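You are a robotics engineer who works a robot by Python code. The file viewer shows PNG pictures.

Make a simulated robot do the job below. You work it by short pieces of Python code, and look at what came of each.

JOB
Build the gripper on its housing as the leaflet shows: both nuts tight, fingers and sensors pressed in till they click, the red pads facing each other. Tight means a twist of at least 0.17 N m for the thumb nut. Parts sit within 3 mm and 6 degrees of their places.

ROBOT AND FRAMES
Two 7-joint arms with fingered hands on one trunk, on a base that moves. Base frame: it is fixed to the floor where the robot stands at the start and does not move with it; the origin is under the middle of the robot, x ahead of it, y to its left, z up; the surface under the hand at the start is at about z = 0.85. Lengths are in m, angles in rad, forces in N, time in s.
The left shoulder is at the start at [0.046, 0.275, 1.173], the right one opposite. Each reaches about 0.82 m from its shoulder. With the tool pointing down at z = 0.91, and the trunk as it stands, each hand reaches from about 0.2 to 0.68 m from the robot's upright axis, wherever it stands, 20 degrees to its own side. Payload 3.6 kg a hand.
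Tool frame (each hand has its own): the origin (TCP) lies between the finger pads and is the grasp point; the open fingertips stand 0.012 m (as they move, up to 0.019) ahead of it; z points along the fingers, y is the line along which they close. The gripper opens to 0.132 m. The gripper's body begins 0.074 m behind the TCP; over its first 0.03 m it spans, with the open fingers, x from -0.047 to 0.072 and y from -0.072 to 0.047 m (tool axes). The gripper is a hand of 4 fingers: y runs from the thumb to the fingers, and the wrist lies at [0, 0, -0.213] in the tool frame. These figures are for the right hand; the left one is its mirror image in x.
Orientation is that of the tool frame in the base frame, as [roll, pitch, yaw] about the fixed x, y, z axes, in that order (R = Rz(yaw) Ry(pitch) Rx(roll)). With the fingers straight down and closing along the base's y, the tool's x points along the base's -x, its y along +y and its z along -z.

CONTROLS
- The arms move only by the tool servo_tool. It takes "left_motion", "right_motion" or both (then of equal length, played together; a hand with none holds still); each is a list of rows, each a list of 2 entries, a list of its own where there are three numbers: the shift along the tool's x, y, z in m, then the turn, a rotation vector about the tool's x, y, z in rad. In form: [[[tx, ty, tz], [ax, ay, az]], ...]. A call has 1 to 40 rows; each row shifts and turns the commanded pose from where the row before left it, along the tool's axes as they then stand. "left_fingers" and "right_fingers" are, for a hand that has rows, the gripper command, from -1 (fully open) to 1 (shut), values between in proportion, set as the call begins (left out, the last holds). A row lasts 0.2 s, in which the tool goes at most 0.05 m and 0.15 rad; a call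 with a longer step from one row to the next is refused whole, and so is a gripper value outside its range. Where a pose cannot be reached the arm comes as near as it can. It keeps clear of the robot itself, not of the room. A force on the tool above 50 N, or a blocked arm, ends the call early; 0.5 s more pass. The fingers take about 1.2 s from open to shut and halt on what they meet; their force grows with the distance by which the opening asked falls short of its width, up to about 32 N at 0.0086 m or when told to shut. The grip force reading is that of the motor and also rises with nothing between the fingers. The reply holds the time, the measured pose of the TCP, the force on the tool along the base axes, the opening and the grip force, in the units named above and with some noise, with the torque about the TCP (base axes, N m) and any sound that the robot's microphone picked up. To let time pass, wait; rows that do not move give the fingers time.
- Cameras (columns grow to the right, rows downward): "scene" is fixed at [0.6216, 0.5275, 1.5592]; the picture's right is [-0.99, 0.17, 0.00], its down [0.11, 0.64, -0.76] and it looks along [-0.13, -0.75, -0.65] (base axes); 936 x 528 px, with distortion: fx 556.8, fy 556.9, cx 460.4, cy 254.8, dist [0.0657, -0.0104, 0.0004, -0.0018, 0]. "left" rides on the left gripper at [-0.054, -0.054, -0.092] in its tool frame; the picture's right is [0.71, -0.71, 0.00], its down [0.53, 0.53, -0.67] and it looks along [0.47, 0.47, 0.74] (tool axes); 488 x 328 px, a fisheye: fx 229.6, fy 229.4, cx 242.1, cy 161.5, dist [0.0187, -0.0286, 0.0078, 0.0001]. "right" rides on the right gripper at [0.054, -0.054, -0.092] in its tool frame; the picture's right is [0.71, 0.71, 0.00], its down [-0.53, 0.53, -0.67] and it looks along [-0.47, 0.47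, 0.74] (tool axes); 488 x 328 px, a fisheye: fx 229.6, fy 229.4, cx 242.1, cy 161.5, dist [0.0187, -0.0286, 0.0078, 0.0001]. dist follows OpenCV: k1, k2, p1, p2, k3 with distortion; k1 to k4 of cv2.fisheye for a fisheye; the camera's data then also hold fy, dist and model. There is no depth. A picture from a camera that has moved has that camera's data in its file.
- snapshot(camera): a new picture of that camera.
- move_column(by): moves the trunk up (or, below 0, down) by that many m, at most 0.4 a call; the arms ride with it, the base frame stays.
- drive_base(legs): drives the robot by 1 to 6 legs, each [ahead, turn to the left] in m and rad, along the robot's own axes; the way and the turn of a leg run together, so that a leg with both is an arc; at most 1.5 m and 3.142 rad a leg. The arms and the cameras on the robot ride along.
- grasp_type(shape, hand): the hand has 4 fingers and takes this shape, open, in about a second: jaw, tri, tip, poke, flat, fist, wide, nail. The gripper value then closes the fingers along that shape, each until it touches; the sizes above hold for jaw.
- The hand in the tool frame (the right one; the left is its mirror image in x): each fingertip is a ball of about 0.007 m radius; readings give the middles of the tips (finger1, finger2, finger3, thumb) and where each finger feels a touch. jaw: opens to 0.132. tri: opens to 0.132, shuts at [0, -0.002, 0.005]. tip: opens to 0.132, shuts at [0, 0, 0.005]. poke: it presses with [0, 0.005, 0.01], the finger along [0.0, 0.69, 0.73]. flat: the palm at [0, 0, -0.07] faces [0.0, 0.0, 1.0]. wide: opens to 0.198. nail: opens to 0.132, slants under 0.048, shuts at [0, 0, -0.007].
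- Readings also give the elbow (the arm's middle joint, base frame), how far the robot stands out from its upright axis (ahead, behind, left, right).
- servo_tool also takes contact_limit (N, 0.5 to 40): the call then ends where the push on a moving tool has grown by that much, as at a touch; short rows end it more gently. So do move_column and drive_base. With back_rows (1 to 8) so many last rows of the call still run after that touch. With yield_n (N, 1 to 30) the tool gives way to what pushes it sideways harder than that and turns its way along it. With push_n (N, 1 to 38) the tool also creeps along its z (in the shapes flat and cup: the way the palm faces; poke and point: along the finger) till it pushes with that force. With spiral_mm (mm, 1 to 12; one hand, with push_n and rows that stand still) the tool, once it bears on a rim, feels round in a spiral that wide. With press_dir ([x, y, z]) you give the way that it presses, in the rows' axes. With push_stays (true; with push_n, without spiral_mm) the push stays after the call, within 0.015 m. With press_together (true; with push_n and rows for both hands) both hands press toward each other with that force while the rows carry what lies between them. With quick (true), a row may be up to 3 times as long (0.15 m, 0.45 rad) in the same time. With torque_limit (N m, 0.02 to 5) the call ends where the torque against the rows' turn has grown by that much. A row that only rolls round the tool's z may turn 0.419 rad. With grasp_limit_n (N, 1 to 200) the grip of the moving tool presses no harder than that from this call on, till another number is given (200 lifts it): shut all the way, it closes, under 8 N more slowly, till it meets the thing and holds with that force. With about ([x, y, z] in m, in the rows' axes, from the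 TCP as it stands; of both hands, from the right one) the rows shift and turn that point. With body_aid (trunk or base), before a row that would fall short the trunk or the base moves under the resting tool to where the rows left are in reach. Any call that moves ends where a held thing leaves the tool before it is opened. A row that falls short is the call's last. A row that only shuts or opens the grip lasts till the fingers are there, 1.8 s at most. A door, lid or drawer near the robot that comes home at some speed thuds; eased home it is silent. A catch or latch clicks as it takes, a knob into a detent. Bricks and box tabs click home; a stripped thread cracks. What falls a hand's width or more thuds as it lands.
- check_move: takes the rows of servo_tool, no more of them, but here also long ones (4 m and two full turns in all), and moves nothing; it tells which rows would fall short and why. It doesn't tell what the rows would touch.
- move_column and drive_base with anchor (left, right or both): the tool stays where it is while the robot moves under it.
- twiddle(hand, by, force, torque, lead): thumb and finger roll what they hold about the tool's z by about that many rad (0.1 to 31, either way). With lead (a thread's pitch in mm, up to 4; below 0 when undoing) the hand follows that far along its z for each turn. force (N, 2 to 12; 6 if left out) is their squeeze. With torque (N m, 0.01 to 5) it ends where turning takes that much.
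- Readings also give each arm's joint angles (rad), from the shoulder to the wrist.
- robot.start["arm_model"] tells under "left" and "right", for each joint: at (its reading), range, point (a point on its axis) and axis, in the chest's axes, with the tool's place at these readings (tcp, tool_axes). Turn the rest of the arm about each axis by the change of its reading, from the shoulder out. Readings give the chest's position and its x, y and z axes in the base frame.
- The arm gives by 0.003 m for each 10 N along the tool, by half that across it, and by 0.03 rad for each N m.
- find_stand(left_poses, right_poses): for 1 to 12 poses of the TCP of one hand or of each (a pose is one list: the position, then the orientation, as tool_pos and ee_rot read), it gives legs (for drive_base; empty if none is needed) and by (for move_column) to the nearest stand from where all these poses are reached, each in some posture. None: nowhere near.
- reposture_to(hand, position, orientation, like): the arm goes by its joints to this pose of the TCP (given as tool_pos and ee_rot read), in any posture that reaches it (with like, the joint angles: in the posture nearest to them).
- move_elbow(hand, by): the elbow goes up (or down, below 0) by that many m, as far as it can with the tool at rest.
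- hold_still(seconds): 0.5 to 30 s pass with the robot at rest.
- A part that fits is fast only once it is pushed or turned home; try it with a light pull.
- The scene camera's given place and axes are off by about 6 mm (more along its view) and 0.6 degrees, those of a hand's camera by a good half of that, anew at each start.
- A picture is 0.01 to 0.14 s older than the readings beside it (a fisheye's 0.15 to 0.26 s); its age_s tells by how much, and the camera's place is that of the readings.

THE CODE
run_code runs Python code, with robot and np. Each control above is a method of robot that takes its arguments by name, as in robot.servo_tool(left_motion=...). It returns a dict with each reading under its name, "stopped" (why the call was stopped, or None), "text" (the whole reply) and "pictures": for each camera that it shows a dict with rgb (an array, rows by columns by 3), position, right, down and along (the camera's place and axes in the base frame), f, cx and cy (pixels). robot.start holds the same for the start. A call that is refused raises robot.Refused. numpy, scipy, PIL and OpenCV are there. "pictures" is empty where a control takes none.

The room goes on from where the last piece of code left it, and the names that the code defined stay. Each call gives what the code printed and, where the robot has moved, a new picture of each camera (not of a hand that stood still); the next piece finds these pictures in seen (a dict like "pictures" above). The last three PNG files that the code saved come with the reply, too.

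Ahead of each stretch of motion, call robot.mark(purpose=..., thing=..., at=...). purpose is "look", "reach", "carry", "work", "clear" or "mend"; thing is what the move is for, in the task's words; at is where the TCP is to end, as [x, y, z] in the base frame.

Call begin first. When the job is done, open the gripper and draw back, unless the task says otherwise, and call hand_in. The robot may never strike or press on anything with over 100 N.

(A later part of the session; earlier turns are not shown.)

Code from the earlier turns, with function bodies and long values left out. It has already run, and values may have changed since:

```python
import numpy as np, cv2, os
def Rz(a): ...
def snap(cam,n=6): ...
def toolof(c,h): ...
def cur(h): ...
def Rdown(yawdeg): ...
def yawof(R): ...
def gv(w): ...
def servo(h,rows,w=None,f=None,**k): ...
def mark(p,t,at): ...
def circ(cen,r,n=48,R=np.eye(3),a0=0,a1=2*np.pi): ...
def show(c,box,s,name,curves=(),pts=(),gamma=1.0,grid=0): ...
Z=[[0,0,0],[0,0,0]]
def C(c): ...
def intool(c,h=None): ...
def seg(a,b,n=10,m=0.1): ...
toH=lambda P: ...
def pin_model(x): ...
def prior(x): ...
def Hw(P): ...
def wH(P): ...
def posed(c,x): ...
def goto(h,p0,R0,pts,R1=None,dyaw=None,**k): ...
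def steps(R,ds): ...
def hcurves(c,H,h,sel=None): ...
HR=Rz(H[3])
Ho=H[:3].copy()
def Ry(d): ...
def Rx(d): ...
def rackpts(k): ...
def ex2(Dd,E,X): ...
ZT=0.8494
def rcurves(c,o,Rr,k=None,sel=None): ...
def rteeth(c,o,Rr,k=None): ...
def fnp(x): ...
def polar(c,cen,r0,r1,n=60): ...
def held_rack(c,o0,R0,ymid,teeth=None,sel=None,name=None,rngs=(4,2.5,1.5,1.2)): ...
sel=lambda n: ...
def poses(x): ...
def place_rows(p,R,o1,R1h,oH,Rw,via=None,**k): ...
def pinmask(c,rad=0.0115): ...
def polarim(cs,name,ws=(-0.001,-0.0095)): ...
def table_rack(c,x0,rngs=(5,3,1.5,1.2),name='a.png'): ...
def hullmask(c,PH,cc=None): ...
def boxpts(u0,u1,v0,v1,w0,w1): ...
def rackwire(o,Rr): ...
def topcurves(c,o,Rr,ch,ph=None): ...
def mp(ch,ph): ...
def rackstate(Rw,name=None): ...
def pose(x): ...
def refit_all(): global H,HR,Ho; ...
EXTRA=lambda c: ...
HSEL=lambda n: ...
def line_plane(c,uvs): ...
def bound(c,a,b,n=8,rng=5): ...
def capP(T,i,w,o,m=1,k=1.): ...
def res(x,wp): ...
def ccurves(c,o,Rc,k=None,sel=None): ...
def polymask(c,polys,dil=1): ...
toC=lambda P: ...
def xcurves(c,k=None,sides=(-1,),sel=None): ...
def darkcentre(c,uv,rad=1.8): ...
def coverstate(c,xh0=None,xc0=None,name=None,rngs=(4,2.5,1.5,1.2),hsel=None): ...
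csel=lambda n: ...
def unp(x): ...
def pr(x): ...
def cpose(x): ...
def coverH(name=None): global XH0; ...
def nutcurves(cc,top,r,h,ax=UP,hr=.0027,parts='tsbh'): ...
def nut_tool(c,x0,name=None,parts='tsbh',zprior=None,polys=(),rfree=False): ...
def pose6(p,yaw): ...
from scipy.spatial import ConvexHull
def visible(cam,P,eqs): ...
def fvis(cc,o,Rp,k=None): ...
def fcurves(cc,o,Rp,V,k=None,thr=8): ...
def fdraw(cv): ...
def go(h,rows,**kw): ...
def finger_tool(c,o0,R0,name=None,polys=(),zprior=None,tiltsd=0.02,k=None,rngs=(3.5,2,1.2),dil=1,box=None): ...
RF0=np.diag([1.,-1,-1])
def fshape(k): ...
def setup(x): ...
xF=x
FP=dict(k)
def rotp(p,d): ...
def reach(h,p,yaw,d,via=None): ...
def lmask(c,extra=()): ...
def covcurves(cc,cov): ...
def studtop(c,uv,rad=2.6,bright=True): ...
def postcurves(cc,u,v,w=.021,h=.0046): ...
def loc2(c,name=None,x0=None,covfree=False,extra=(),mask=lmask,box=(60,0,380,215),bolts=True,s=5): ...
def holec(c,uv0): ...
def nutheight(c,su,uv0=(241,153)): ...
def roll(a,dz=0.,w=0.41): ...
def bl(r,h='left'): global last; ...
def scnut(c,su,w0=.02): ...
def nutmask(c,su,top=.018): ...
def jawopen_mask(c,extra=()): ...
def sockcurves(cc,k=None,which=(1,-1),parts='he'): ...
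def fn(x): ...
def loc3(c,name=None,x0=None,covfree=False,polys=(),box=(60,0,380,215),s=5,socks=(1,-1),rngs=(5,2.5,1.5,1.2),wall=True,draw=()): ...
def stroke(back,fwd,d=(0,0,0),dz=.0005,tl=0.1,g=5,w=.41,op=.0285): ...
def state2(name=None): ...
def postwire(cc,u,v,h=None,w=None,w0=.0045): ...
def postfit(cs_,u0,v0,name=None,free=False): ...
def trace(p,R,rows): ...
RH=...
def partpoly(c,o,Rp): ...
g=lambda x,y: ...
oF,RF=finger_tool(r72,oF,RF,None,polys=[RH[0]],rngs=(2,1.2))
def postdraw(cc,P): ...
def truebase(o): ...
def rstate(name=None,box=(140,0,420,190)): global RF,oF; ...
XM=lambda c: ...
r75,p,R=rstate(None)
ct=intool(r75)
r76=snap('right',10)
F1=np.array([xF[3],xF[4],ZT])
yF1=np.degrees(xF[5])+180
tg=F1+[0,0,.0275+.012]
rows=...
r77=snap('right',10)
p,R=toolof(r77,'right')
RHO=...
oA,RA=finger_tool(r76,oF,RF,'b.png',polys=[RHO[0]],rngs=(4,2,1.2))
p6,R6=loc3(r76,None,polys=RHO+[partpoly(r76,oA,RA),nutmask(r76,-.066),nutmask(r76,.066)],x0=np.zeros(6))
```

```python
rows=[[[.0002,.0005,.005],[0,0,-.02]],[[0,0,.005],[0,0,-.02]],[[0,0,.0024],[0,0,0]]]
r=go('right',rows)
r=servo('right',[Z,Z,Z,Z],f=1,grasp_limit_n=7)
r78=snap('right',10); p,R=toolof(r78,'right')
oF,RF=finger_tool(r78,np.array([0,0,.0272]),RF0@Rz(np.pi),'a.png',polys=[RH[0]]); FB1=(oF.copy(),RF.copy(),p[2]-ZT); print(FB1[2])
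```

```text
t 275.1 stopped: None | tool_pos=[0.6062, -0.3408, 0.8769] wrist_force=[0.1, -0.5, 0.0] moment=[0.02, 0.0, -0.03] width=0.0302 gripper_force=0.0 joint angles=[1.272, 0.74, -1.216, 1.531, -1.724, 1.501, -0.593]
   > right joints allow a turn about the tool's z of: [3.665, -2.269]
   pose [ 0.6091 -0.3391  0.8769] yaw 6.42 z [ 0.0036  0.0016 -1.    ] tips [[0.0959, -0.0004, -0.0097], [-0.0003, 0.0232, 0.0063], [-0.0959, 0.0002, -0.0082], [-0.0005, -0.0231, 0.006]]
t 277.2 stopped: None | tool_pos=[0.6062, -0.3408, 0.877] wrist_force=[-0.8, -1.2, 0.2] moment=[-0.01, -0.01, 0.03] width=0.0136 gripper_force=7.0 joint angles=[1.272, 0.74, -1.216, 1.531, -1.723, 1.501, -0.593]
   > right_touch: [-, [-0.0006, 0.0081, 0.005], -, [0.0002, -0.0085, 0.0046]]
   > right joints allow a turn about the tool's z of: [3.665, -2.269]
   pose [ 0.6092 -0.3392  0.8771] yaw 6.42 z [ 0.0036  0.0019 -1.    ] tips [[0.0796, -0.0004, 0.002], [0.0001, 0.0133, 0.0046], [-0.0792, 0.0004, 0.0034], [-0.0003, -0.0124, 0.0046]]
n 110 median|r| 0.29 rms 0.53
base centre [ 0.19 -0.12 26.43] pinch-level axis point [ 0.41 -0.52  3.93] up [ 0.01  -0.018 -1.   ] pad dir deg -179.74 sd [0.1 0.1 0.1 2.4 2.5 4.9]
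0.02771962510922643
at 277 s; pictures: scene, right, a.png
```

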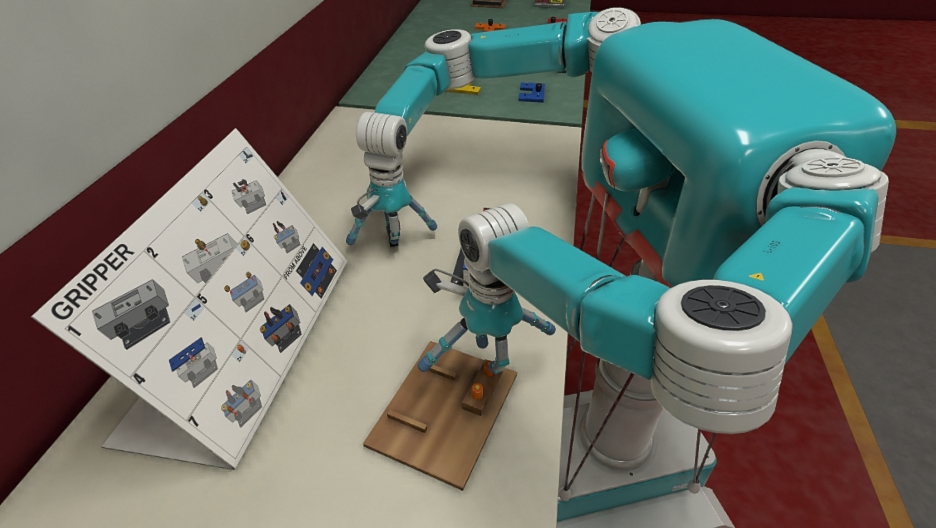

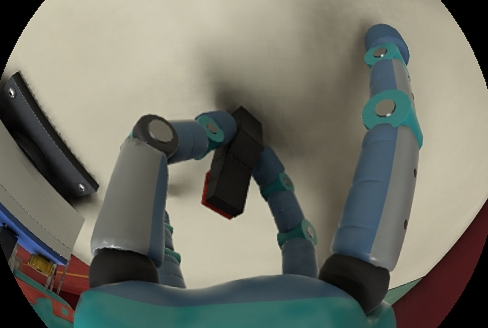

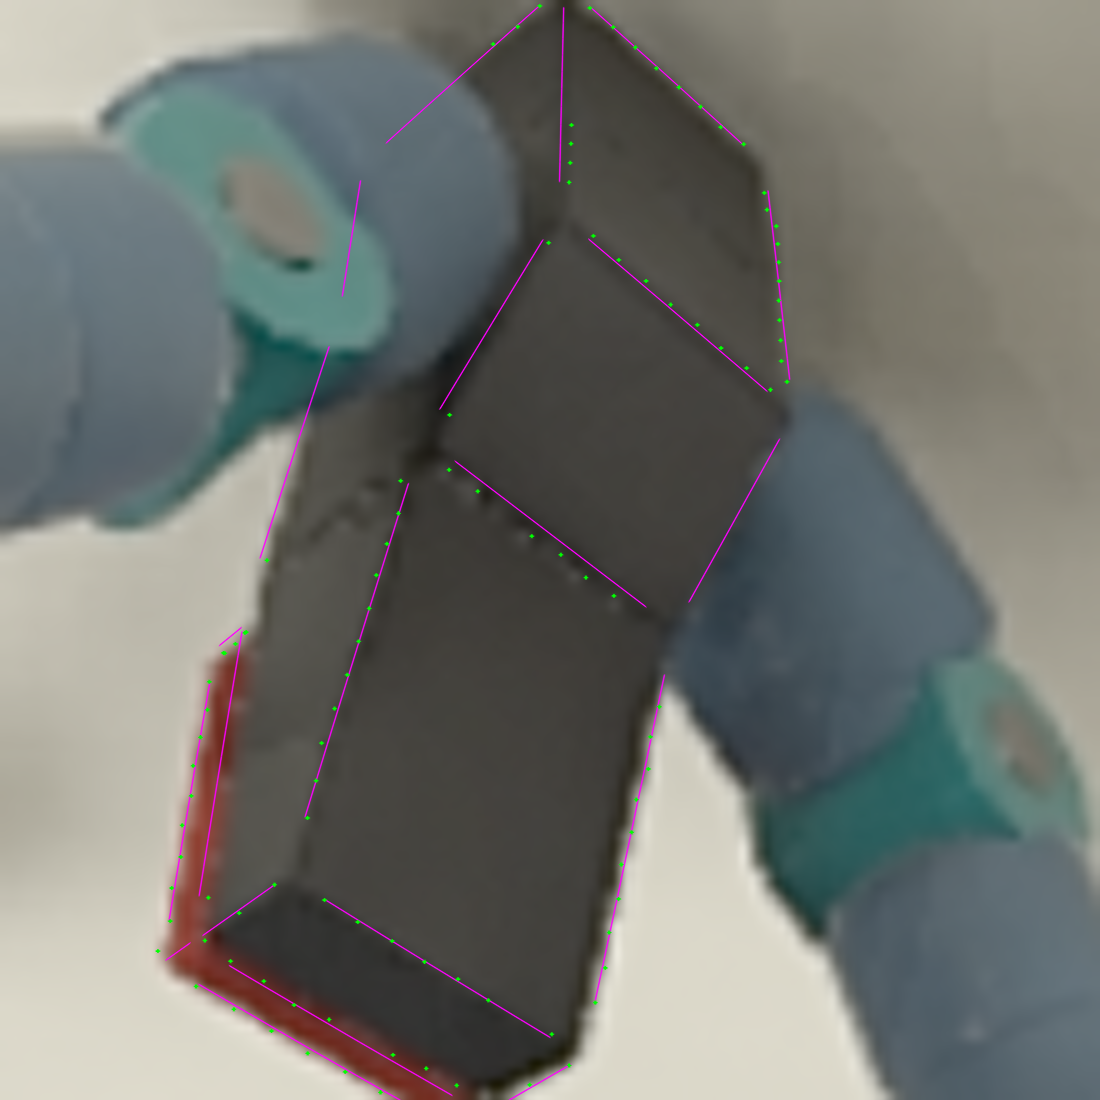

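```python
from scipy.spatial import cKDTree
def fillpts(V,n=3000):
    h=ConvexHull(V); T_=V[h.simplices]; w=np.random.RandomState(0).dirichlet([1,1,1],(len(T_),n//len(T_)+1)); return np.einsum('tnk,tkd->tnd',w,T_).reshape(-1,3)
def obstacles(fingers=(-1,),sensors=()):
    O={'housing':fillpts(np.array([(u,v,w) for u in (-.078,.078) for v in (-.0262,.0262) for w in (.004,-.044)]),30000)}
    for s in (1,-1):
        O[f'nut{s}']=fillpts(np.concatenate([circ((s*.066,0,w),.0125,16) for w in (.004,.0183)]))
        O[f'sock{s}']=fillpts(np.array([(s*.04+a,v,w) for a in (-.011,.011) for v in (.026,.049) for w in (-.018,-.037)]))
    for s in fingers: O[f'finger{s}']=np.concatenate([fillpts(P,1000) for P in fshape(FP)[1]])*[-s,1,1]+[s*.0258,0,.0068]
    for s in sensors: O[f'sensor{s}']=fillpts(np.concatenate([circ((s*.04,.038,w),.0078,16) for w in (-.018,.004)]))
    return {k:cKDTree(v) for k,v in O.items()}
def handpts(h,pinch,idle=(.076,.004)):
    m=1 if h=='right' else -1; P={}
    for s in (1,-1):
        P[f'idle{s}']=(seg((s*.033,0,-.078),(s*idle[0],0,idle[1]),25,0),.0095)
        P[f'pinch{s}']=(np.concatenate([seg((0,s*.033,-.078),(0,s*(pinch+.029),-.033),12,0),seg((0,s*(pinch+.029),-.033),(0,s*(pinch+.002),.005),14,0)]),.009)
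    P['palm']=(np.array([(x,y,-.084) for x in (-.03,0,.03) for y in (-.03,0,.03)]),.012); P['cam']=(np.array([[m*.060,-.060,-.104]]),.025)
    return P
def clear(h,poses,O,pinch,idle=(.076,.004),held=None):
    P=handpts(h,pinch,idle); out={}
    if held is not None: P['held']=held
    for i,(p,R) in enumerate(poses):
        for a,(Q,r_) in P.items():
            QH=(Q@R.T+p-Ho)@HR
            for b,t in O.items():
                d=t.query(QH)[0].min()-r_
                if d<out.get((a,b),(9,))[0]: out[(a,b)]=(d,i)
    print('  '.join(f'{a}/{b} {d*1000:.1f}@{i}' for (a,b),(d,i) in sorted(out.items(),key=lambda kv:kv[1])[:7]))
PB=np.array([.02465,-.0003]); tg=Hw([PB[0],PB[1]+.0004,.054])
mark('carry','finger',Hw([PB[0],PB[1],.033]))
rows=goto('right',p,R,[p+[0,0,.07],Hw([PB[0],-.004,.078]),tg],Rdown(68.8),dyaw=68.8-yawof(R),rnd=0.03,vmax=0.035,turn=(.1,.7))
O1=obstacles(); held=(np.concatenate(fshape(FP)[1])@RF.T+oF,0.)
clear('right',trace(p,R,rows),O1,.0128,held=held); clear('right',[(Hw([.026,0,.032]),Rdown(68.8))],O1,.0128)
for a,Ra in trace(p,R,rows): print(np.round(wH(a)*1000),round(yawof(Ra)),end='; ')
print(robot.check_move(right_motion=rows)['text'])
```

```text
idle-1/finger-1 13.1@17  pinch-1/finger-1 18.9@13  held/finger-1 21.8@17  idle-1/nut-1 22.3@17  held/nut1 23.3@17  held/housing 23.3@17  pinch1/finger-1 27.4@17
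idle-1/nut-1 0.9@0  idle-1/finger-1 1.7@0  pinch1/housing 14.0@0  pinch-1/housing 14.0@0  idle-1/housing 14.5@0  idle1/nut1 15.9@0  pinch-1/nut1 22.6@0
[ -40. -191.  -30.] 6; [ -40. -191.  -16.] 6; [ -40. -191.    2.] 10; [ -39. -188.   19.] 17; [ -36. -178.   33.] 23; [ -30. -163.   40.] 30; [ -25. -147.   44.] 37; [ -19. -131.   47.] 43; [ -14. -115.   51.] 50; [ -8. -99.  55.] 56; [ -2. -82.  59.] 63; [  3. -66.  63.] 69; [  9. -50.  67.] 69; [ 14. -34.  71.] 69; [ 20. -17.  73.] 69; [24. -4. 68.] 69; [25. -1. 59.] 69; [25.  0. 54.] 69; every row is in reach
right fingertips at the last pose, as now bent (base frame): [[0.482, -0.137, 0.967], [0.465, -0.216, 0.964], [0.425, -0.285, 0.966], [0.441, -0.206, 0.964]]
at 277 s; pictures: scene
```

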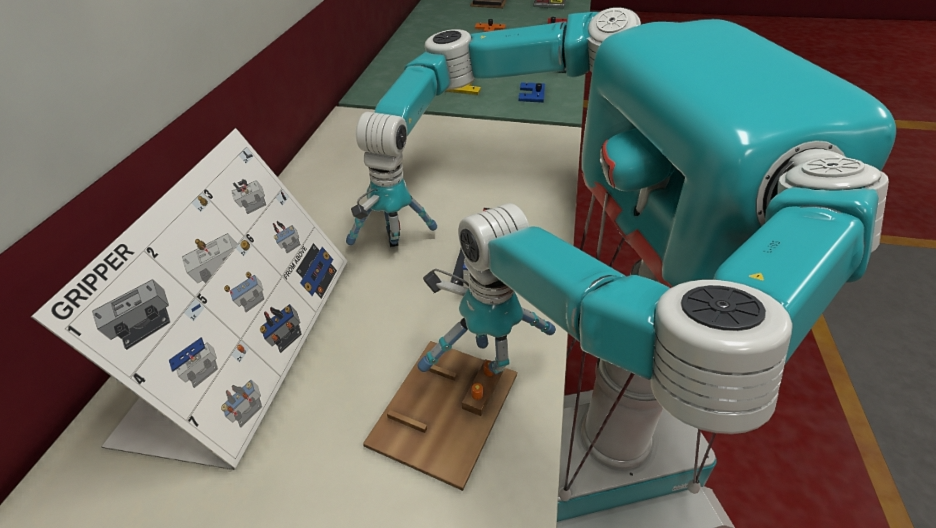

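```python
r=go('right',rows+[Z,Z],grasp_limit_n=9)
def fingermask(c,s,u=.0256): return hullmask(c,np.concatenate(fshape(FP)[1])*[-s,1.15,1]+[s*u,0,.0068],C(c))
XM=lambda c:[fingermask(c,-1)]
r79,p,R=rstate('a.png',box=(100,0,400,230))
cc=r79['cal']; ct=intool(r79)
show(r79,(215,85,270,135),24,'b.png',postdraw(cc,PB)+[(u,(0,255,255)) for u in fdraw(fcurves(ct,oF,RF,fvis(ct,oF,RF)))],gamma=.5); print(wH(p+R@oF)*1000)
```

```text
t 281.3 stopped: None | tool_pos=[0.4524, -0.2118, 0.9684] wrist_force=[0.4, 0.4, 0.9] moment=[0.02, -0.01, 0.0] width=0.0139 gripper_force=9.3 joint angles=[1.491, 0.529, -1.182, 1.909, -1.573, 1.653, -1.044]
   > right_touch: [-, [-0.0004, 0.0088, 0.0042], -, [-0.0007, -0.0101, 0.0056]]
   > right joints allow a turn about the tool's z of: [4.014, -1.92]
   pose [ 0.4522 -0.2119  0.967 ] yaw 68.90 z [-0.0059 -0.0039 -1.    ] tips [[0.0756, -0.0002, 0.0044], [0.0001, 0.0133, 0.0046], [-0.0762, 0.0004, 0.0041], [-0.0003, -0.0124, 0.0046]]
n 88 median|r| 0.33 rms 0.49
base centre [ 0.52  0.01 26.75] pinch-level axis point [ 0.39 -0.27  4.26] up [-0.006 -0.013 -1.   ] pad dir deg -178.86 sd [0.1 0.1 0.2 3.8 3.6 5.4]
n 173 median|r| 0.32 rms 0.47
corr [ 0.62  0.91 -0.84 -0.48 -0.13  0.36  0.2   0.2  -9.01] sd [0.09 0.09 0.12] 
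 tcp in H [23.26  1.31 52.01] z in H [-0.0062  0.0038 -1.    ] yaw 68.92
part base in H [23.03  0.83 23.96] up in H [0.    0.009 1.   ]
[23.6172  1.3974 25.2556]
at 281 s; pictures: scene, right, a.png, b.png
```

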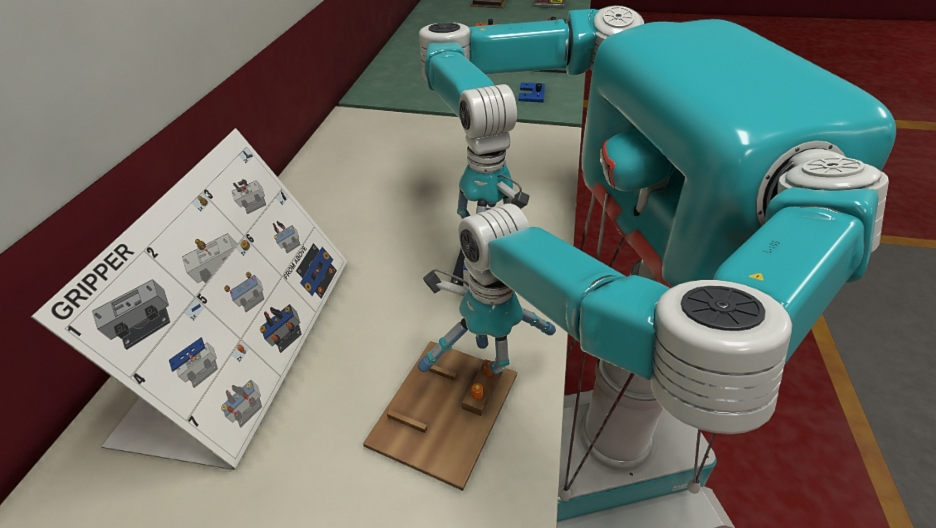

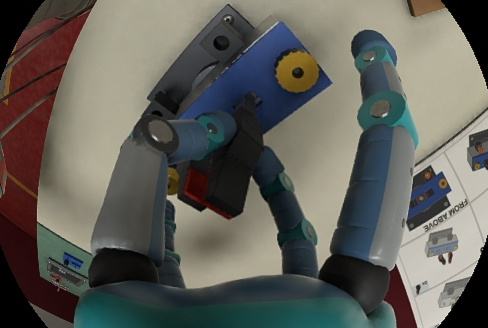

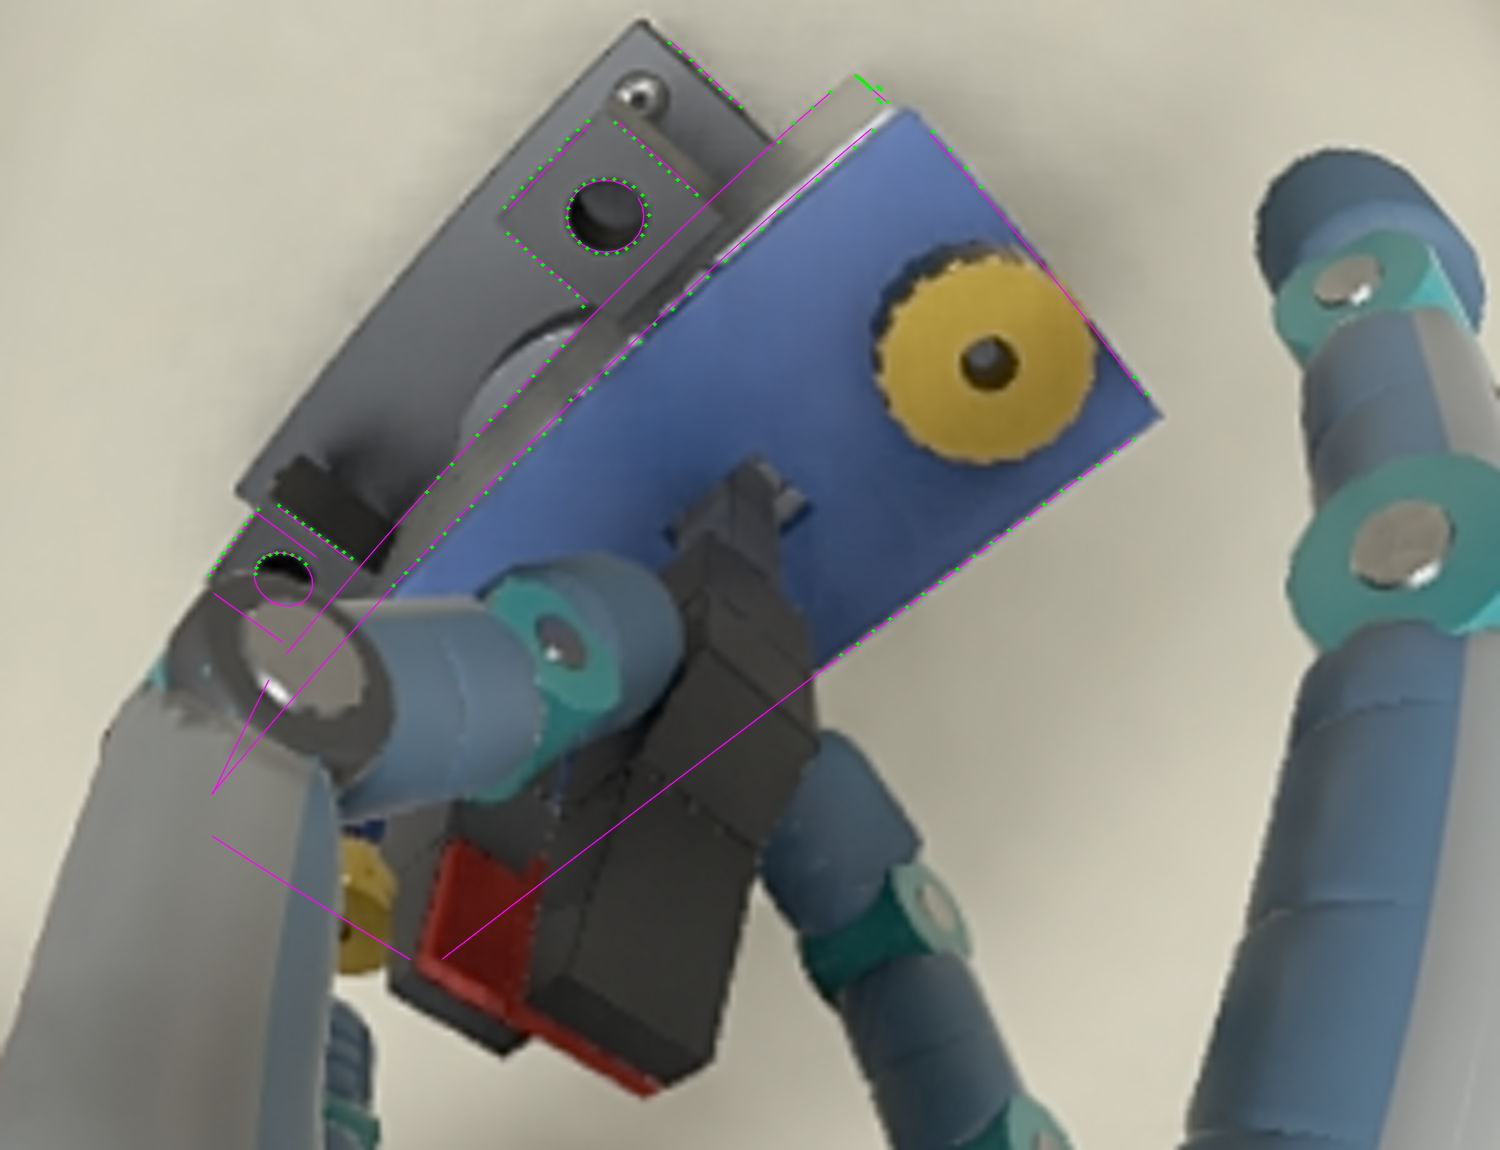

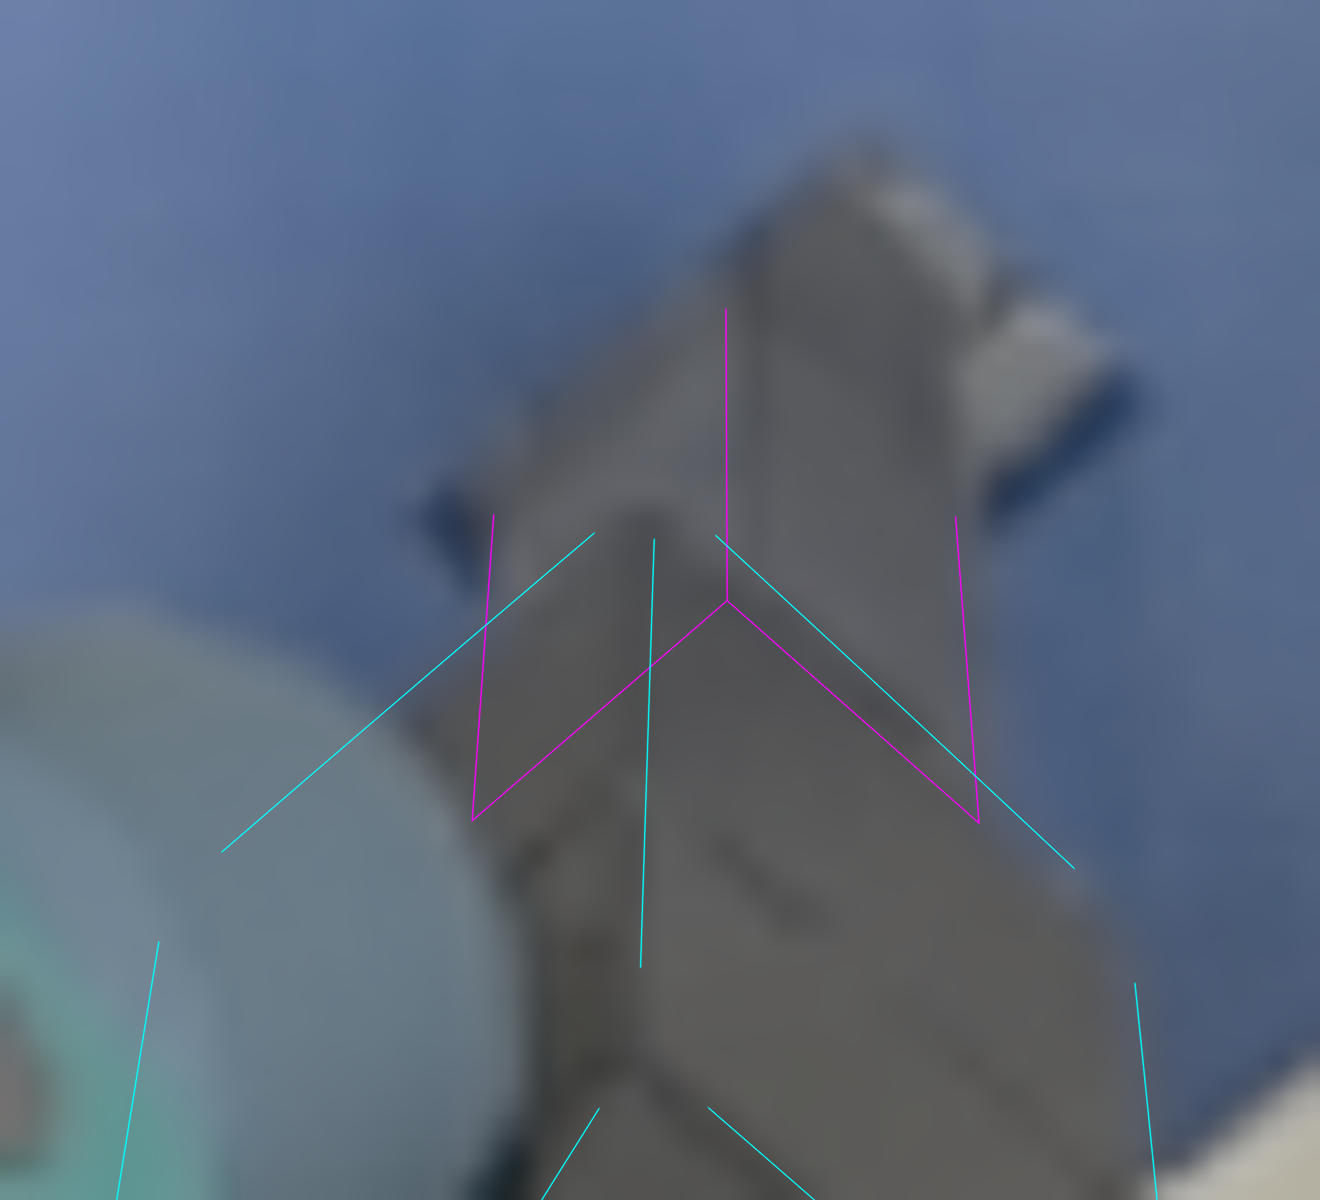

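```python
r=go('right',steps(R,[HR@np.array(d) for d in [(.0012,-.0009,-.0005),(.0008,-.0006,-.0005)]])+[Z,Z])
r80,p,R=rstate(None)
cc=r80['cal']; ct=intool(r80)
show(r80,(215,85,270,135),24,'b.png',postdraw(cc,PB)+[(u,(0,255,255)) for u in fdraw(fcurves(ct,oF,RF,fvis(ct,oF,RF)))],gamma=.5); print(wH(p+R@oF)*1000)
```

```text
t 282.3 stopped: None | tool_pos=[0.4537, -0.2108, 0.968] wrist_force=[1.1, -0.1, -0.9] moment=[0.02, -0.01, 0.02] width=0.0139 gripper_force=9.3 joint angles=[1.492, 0.524, -1.183, 1.899, -1.574, 1.653, -1.051]
   > right_touch: [-, [-0.0007, 0.0072, 0.0042], -, [0.0007, -0.0094, 0.0052]]
   > right joints allow a turn about the tool's z of: [4.014, -1.92]
   pose [ 0.4557 -0.2098  0.9675] yaw 68.90 z [-0.0076 -0.0027 -1.    ] tips [[0.0756, -0.0002, 0.0044], [0.0001, 0.0133, 0.0046], [-0.0762, 0.0004, 0.0041], [-0.0003, -0.0124, 0.0046]]
n 81 median|r| 0.24 rms 0.51
base centre [ 0.8  -0.75 26.28] pinch-level axis point [ 0.69 -0.75  3.78] up [-0.005 -0.    -1.   ] pad dir deg -177.79 sd [0.1 0.1 0.2 5.1 4.4 5.2]
n 169 median|r| 0.34 rms 0.46
corr [-0.1  -0.2  -2.43 -0.39 -0.3   0.04  0.2   0.2  -9.02] sd [0.09 0.09 0.12] 
 tcp in H [25.21 -0.96 50.88] z in H [-0.0055  0.0057 -1.    ] yaw 68.90
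part base in H [25.28 -0.62 23.3 ] up in H [ 0.    -0.005  1.   ]
[25.8629 -0.0575 24.5958]
at 282 s; pictures: scene, b.png
```

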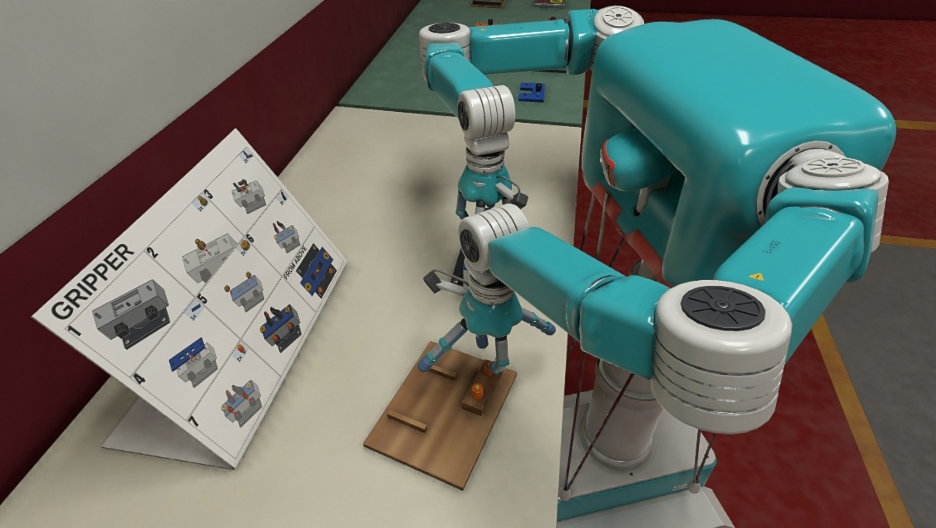

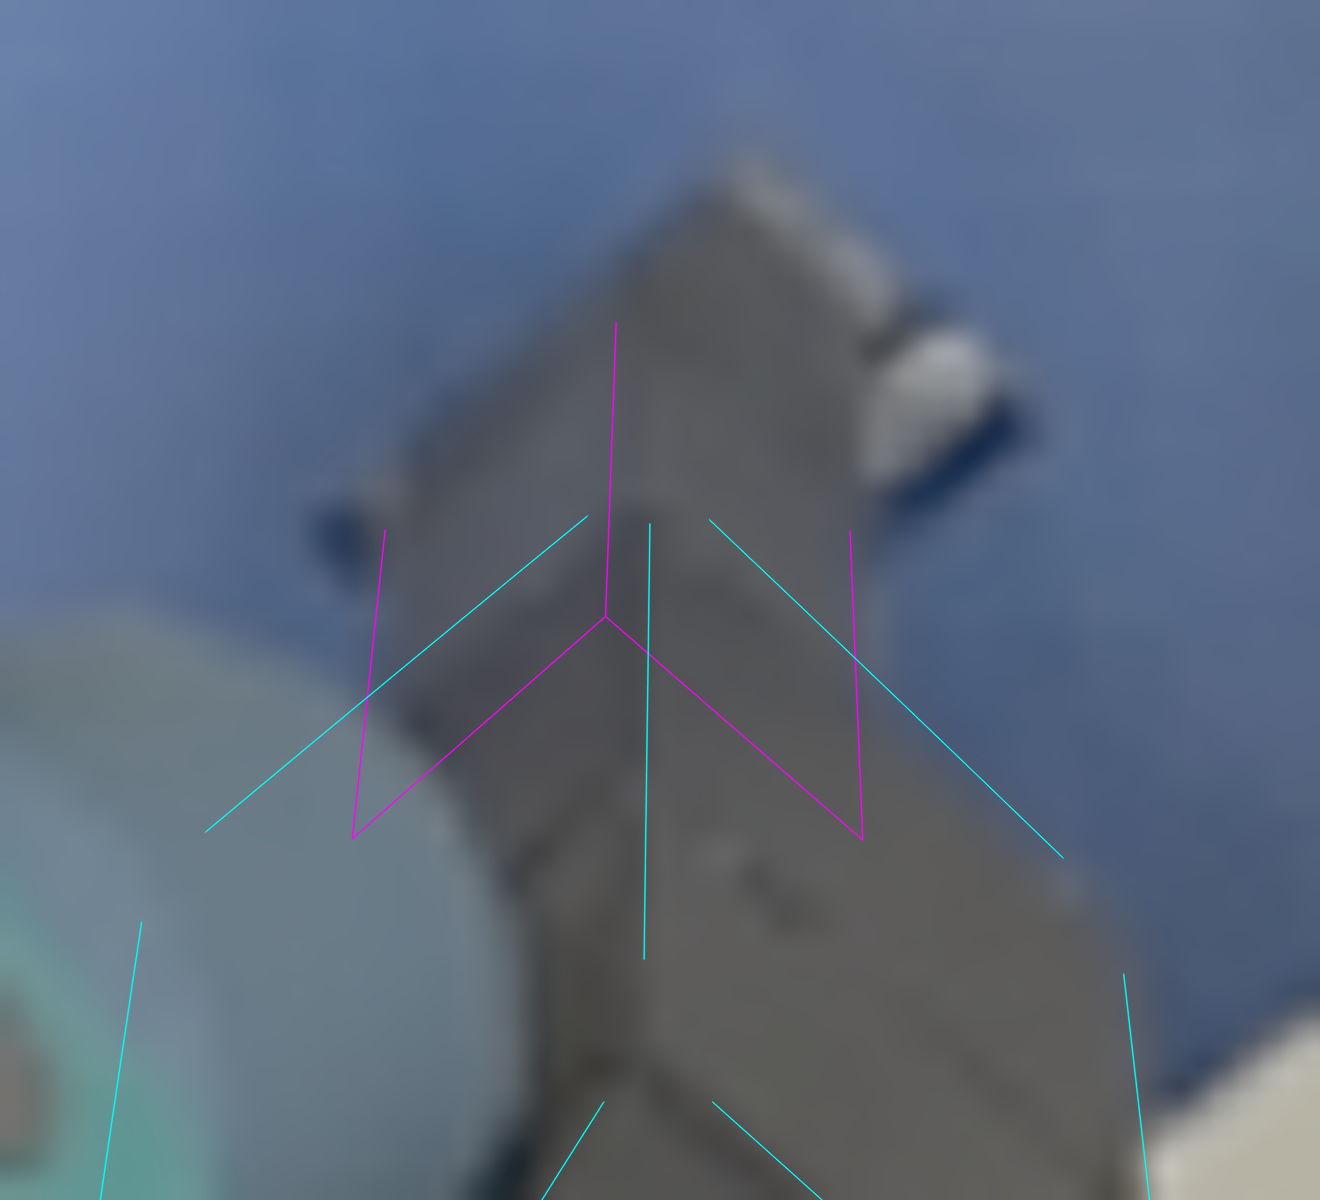

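```python
rows=steps(R,[HR@np.array(d) for d in [(-.0002,.0001,-.0015)]+[(0,0,-.0015)]*3+[(0,0,-.002)]*6])
r=go('right',rows+[Z,Z],contact_limit=3)
r81,p,R=rstate('a.png',box=(100,0,400,230))
```

```text
t 284.9 stopped: None | tool_pos=[0.4538, -0.2114, 0.9497] wrist_force=[-0.4, 0.0, -0.6] moment=[0.0, -0.01, -0.01] width=0.014 gripper_force=9.1 joint angles=[1.466, 0.517, -1.21, 1.899, -1.609, 1.63, -1.052]
   > right_touch: [-, [-0.0004, 0.0091, 0.0049], -, [-0.001, -0.008, 0.004]]
   > right joints allow a turn about the tool's z of: [4.014, -1.92]
   pose [ 0.4551 -0.2094  0.9499] yaw 68.97 z [-0.0067 -0.0036 -1.    ] tips [[0.0756, -0.0002, 0.0044], [0.0001, 0.0133, 0.0046], [-0.0762, 0.0004, 0.0041], [0.0003, -0.0118, 0.0051]]
n 87 median|r| 0.24 rms 0.54
base centre [ 0.82 -0.09 25.84] pinch-level axis point [ 0.85 -0.51  3.34] up [ 0.001 -0.018 -1.   ] pad dir deg -179.06 sd [0.1 0.1 0.1 4.3 4.  5.5]
n 153 median|r| 0.25 rms 0.46
corr [ 0.21 -0.46 -1.81  1.2  -1.36 -1.55  0.2   0.2  -9.01] sd [0.07 0.07 0.11] 
 tcp in H [25.19 -0.63 33.99] z in H [-0.0042  0.0041 -1.    ] yaw 68.89
part base in H [25.31 -1.    6.85] up in H [0.006 0.014 1.   ]
at 285 s; pictures: scene, right, a.png
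```

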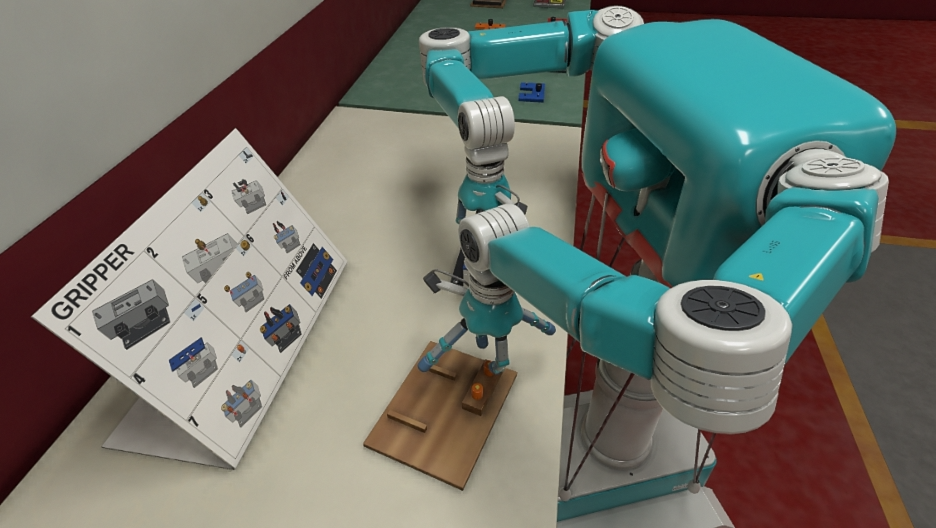

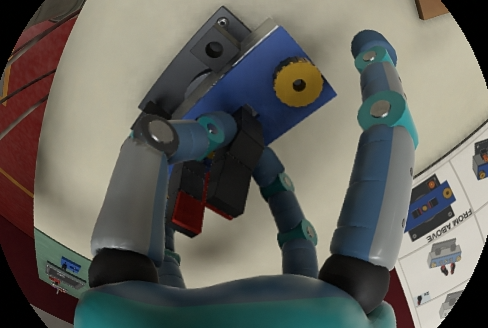

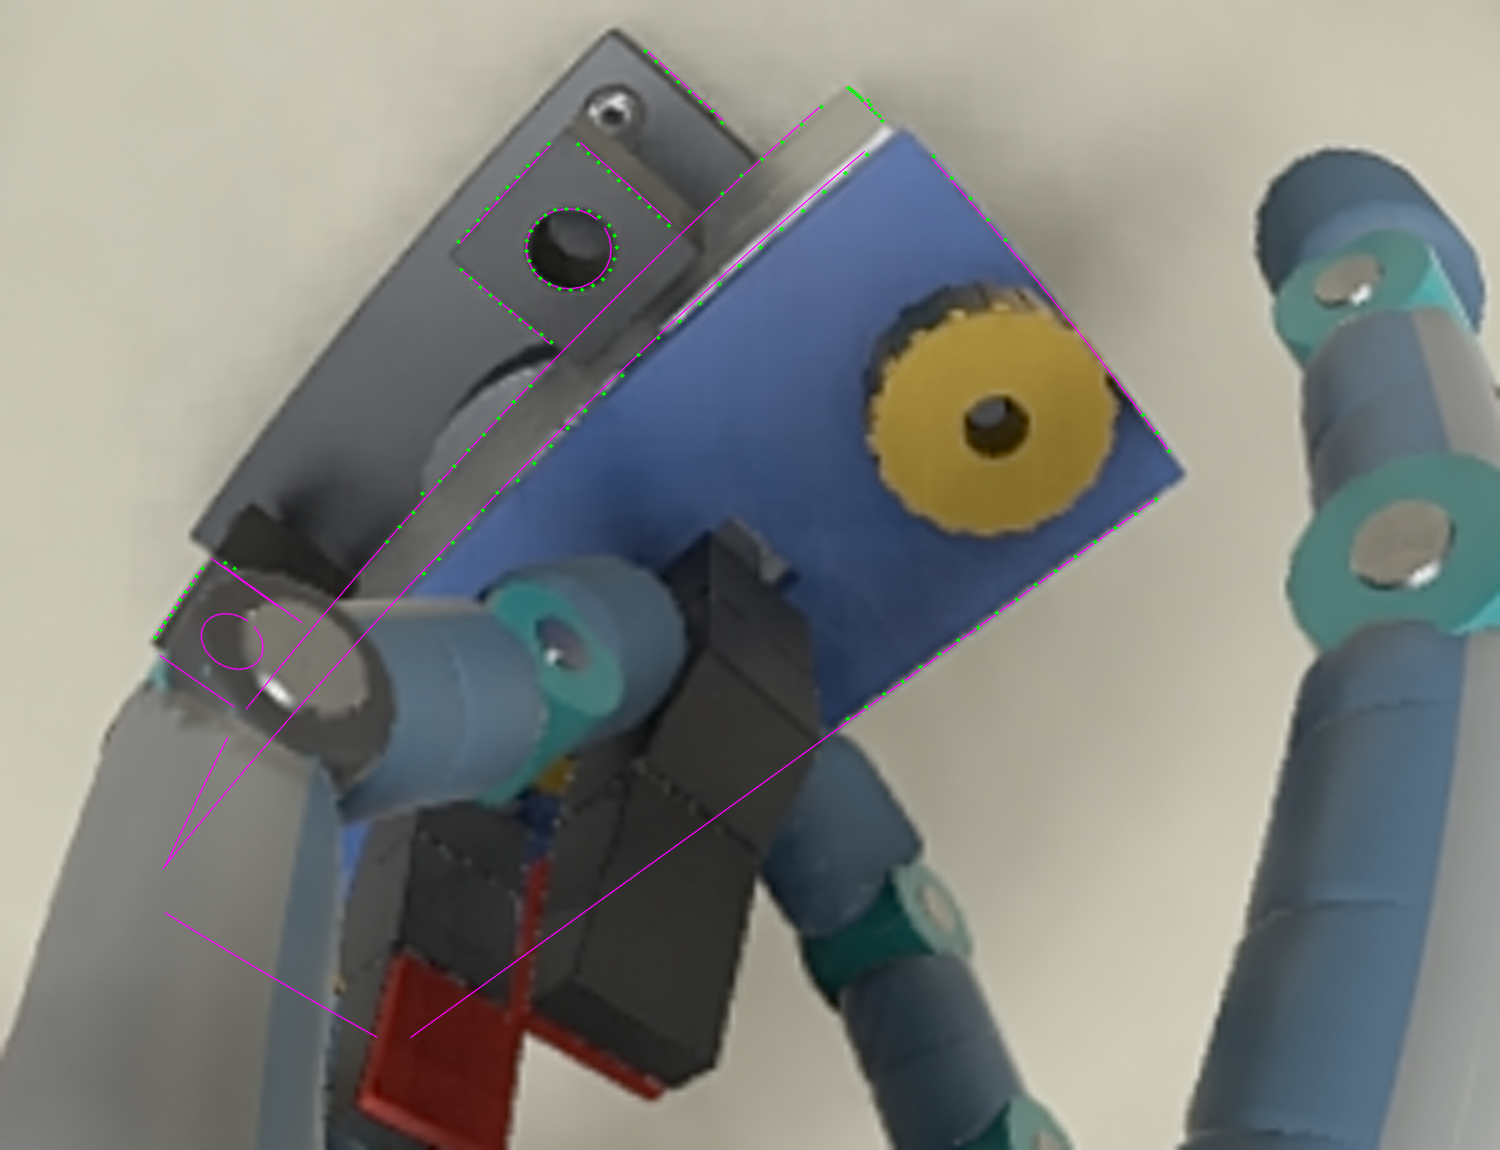

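```python
mark('work','finger',Hw([.0258,0,.032]))
r=go('right',steps(R,[HR@np.array(d) for d in [(.0005,.0005,-.0008)]+[(0,0,-.0008)]*6])+[Z,Z],contact_limit=8,grasp_limit_n=14)
r82,p,R=rstate(None)
```

```text
t 287.1 stopped: stopped in row 8 (right hand): the force on the tool changed by as much as was asked; the commanded pose now lies on the row's line, as far along as the tool got | tool_pos=[0.4555, -0.2097, 0.9482] wrist_force=[0.9, -1.8, 4.5] moment=[-0.03, -0.05, 0.0] width=0.0138 gripper_force=13.7 joint angles=[1.464, 0.513, -1.213, 1.897, -1.614, 1.628, -1.052]
   > right_touch: [-, [-0.0001, 0.0082, 0.0053], -, [-0.0006, -0.0089, 0.004]]
   > right joints allow a turn about the tool's z of: [4.014, -1.92]
   > heard: snap
   > stopped in row 8 (right hand): the force on the tool changed by as much as was asked; the commanded pose now lies on the row's line, as far along as the tool got
   pose [ 0.4549 -0.2089  0.949 ] yaw 68.90 z [-0.0045 -0.0037 -1.    ] tips [[0.0756, -0.0002, 0.0044], [0.0001, 0.0133, 0.0046], [-0.0762, 0.0004, 0.0041], [0.0009, -0.0111, 0.0038]]
n 61 median|r| 0.31 rms 0.55
base centre [ 0.46  0.29 24.11] pinch-level axis point [ 1.32 -0.66  1.64] up [ 0.038 -0.042 -0.998] pad dir deg -179.93 sd [ 0.1  0.2  0.2  6.6  4.7 10. ]
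n 148 median|r| 0.33 rms 0.48
corr [ 0.17 -0.35 -2.66  1.69 -1.22 -0.39  0.2   0.2  -9.01] sd [0.07 0.07 0.11] 
 tcp in H [25.73 -0.18 32.21] z in H [-0.003   0.0023 -1.    ] yaw 68.88
part base in H [25.51 -1.    6.81] up in H [0.041 0.04  0.998]
at 287 s; pictures: scene
```

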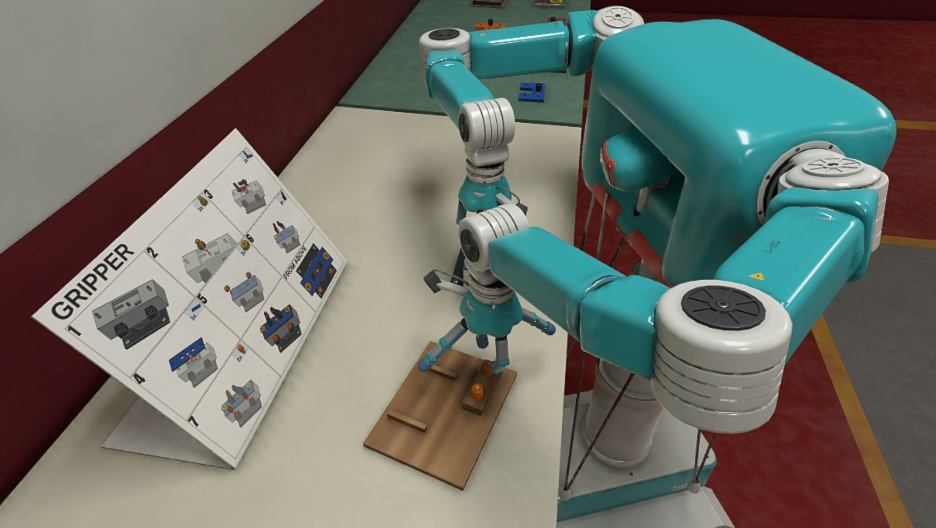

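```python
r=go('right',steps(R,[(0,0,.0014)]*4)+[Z,Z,Z],contact_limit=6)
r83,p,R=rstate(None)
```

```text
t 288.8 stopped: stopped in row 6 (right hand): the force on the tool changed by as much as was asked; the commanded pose now lies on the row's line, as far along as the tool got | tool_pos=[0.4549, -0.2099, 0.9501] wrist_force=[-0.1, 0.1, -0.8] moment=[0.0, -0.01, -0.02] width=0.0124 gripper_force=14.0 joint angles=[1.466, 0.513, -1.211, 1.894, -1.613, 1.628, -1.052]
   > right_touch: [-, [0.0, 0.0092, 0.0053], -, [-0.0001, -0.0076, 0.0047]]
   > right joints allow a turn about the tool's z of: [4.014, -1.92]
   > stopped in row 6 (right hand): the force on the tool changed by as much as was asked; the commanded pose now lies on the row's line, as far along as the tool got
   pose [ 0.4547 -0.2084  0.9504] yaw 68.83 z [-0.0059 -0.0034 -1.    ] tips [[0.0756, -0.0002, 0.0044], [0.0001, 0.0133, 0.0046], [-0.0762, 0.0004, 0.0041], [-0.0003, -0.0122, 0.0052]]
n 63 median|r| 0.18 rms 0.58
base centre [ 0.96 -0.28 25.64] pinch-level axis point [ 1.11 -0.76  3.14] up [ 0.007 -0.021 -1.   ] pad dir deg -179.22 sd [0.1 0.2 0.2 5.  4.9 7.1]
n 150 median|r| 0.33 rms 0.51
corr [ 0.87 -0.14 -2.62  1.6  -1.47  0.12  0.2   0.2  -9.01] sd [0.07 0.07 0.11] 
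 tcp in H [26.56 -0.39 33.6 ] z in H [-0.0033  0.0034 -1.    ] yaw 68.84
part base in H [26.84 -0.59  6.66] up in H [0.01  0.018 1.   ]
at 289 s; pictures: scene
```

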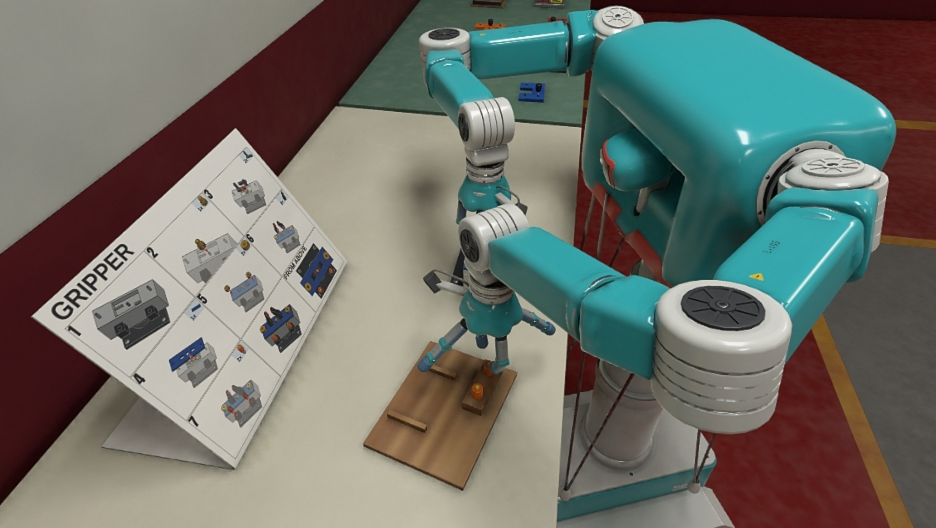

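```python
r=bl(robot.servo_tool(right_motion=steps(R,[(0,0,.0014),(0,0,.0012)])+[Z,Z,Z]),'right')
r84,p,R=rstate(None)
```

```text
t 289.9 stop: None | pos [0.4553, -0.2092, 0.9524] F [-1.0, 0.8, -8.3] M [-0.01, -0.03, -0.02] w 0.0121 g 14.1 j7 -1.051
   > right_touch: [-, [-0.0006, 0.0088, 0.005], -, [-0.0001, -0.0077, 0.0048]]
n 79 median|r| 0.21 rms 0.6
base centre [ 1.13  0.04 27.09] pinch-level axis point [ 1.02 -0.72  4.61] up [-0.005 -0.034 -0.999] pad dir deg -179.38 sd [0.1 0.1 0.1 4.1 4.2 5.4]
n 154 median|r| 0.28 rms 0.48
corr [-0.21 -1.2  -3.23  1.25 -0.92  0.5   0.2   0.2  -9.01] sd [0.07 0.07 0.11] 
 tcp in H [26.19  0.07 34.91] z in H [-0.0041  0.0037 -1.    ] yaw 68.87
part base in H [26.63 -0.43  6.51] up in H [-0.001  0.03   1.   ]
at 290 s; pictures: scene
```

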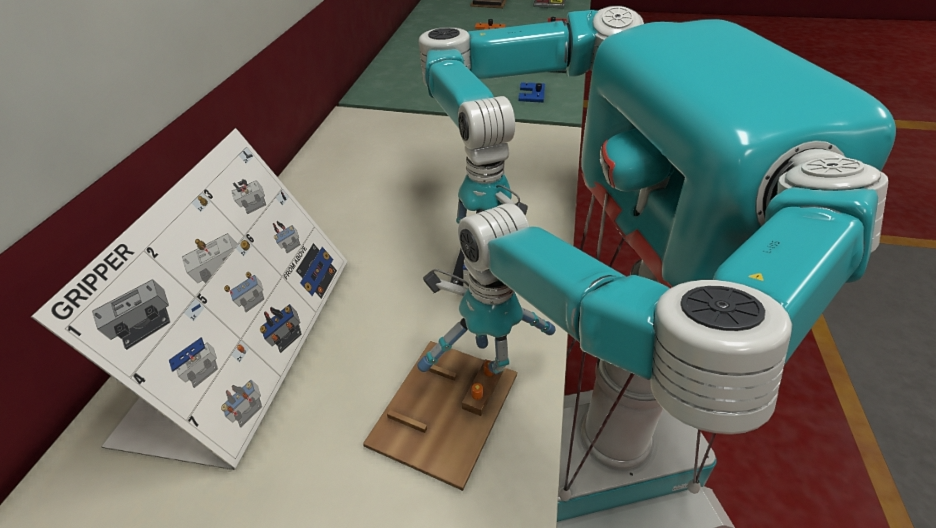

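```python
mark('clear','finger',Hw([-.09,-.23,.10]))
r=bl(robot.servo_tool(right_motion=steps(R,[(0,0,-.0018),(0,0,-.0014)]),grasp_limit_n=5),'right')
r=bl(robot.servo_tool(right_motion=[Z],right_fingers=gv(.032)),'right')
r85=snap('right',10); l85=snap('left',10); sc85=snap('scene',10)
oB,RB_=finger_tool(r85,oF,RF,None,polys=[RHO[0]],rngs=(4,2,1.2))
p6,R6=loc3(r85,None,polys=RHO+[partpoly(r85,oB,RB_),nutmask(r85,-.066),nutmask(r85,.066)]+XM(r85),x0=np.zeros(6))
print('installed: base in H',np.round(wH(p6+R6@oB)*1000,2),np.round(wH(p6+R6@truebase(oB))*1000,2),'up',np.round(HR.T@R6@RB_[:,2],3),'pad',np.round(HR.T@R6@RB_[:,0],3))
show(l85,(140,70,300,160),10,'a.png',gamma=.8); show(r85,(100,0,400,260),5,'b.png',gamma=.6);
```

```text
t 290.8 stop: None | pos [0.4543, -0.2085, 0.9496] F [-0.3, -0.2, -0.6] M [0.0, -0.05, -0.01] w 0.0128 g 5.8 j7 -1.052
   > right_touch: [-, [0.0001, 0.0091, 0.0046], -, [0.0004, -0.0078, 0.0055]]
t 292.3 stop: None | pos [0.454, -0.2085, 0.9495] F [-0.4, -0.5, -0.5] M [0.03, -0.02, -0.01] w 0.0311 g 0.1 j7 -1.052
n 92 median|r| 0.21 rms 0.43
base centre [ 1.11 -0.44 26.8 ] pinch-level axis point [ 1.11 -0.85  4.31] up [-0.    -0.018 -1.   ] pad dir deg 179.76 sd [0.1 0.1 0.1 3.1 4.1 4.8]
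n 128 median|r| 0.26 rms 0.49
corr [-0.12 -1.01 -1.87  1.75 -1.25 -0.53  0.2   0.2  -9.01] sd [0.08 0.07 0.12] 
 tcp in H [26.35  0.07 33.82] z in H [-0.0044  0.0035 -1.    ] yaw 68.90
installed: base in H [27.35  0.6   7.02] [26.77  0.04  5.72] up [0.004 0.015 1.   ] pad [-1.    -0.006  0.004]
at 292 s; pictures: scene, right, a.png, b.png
```

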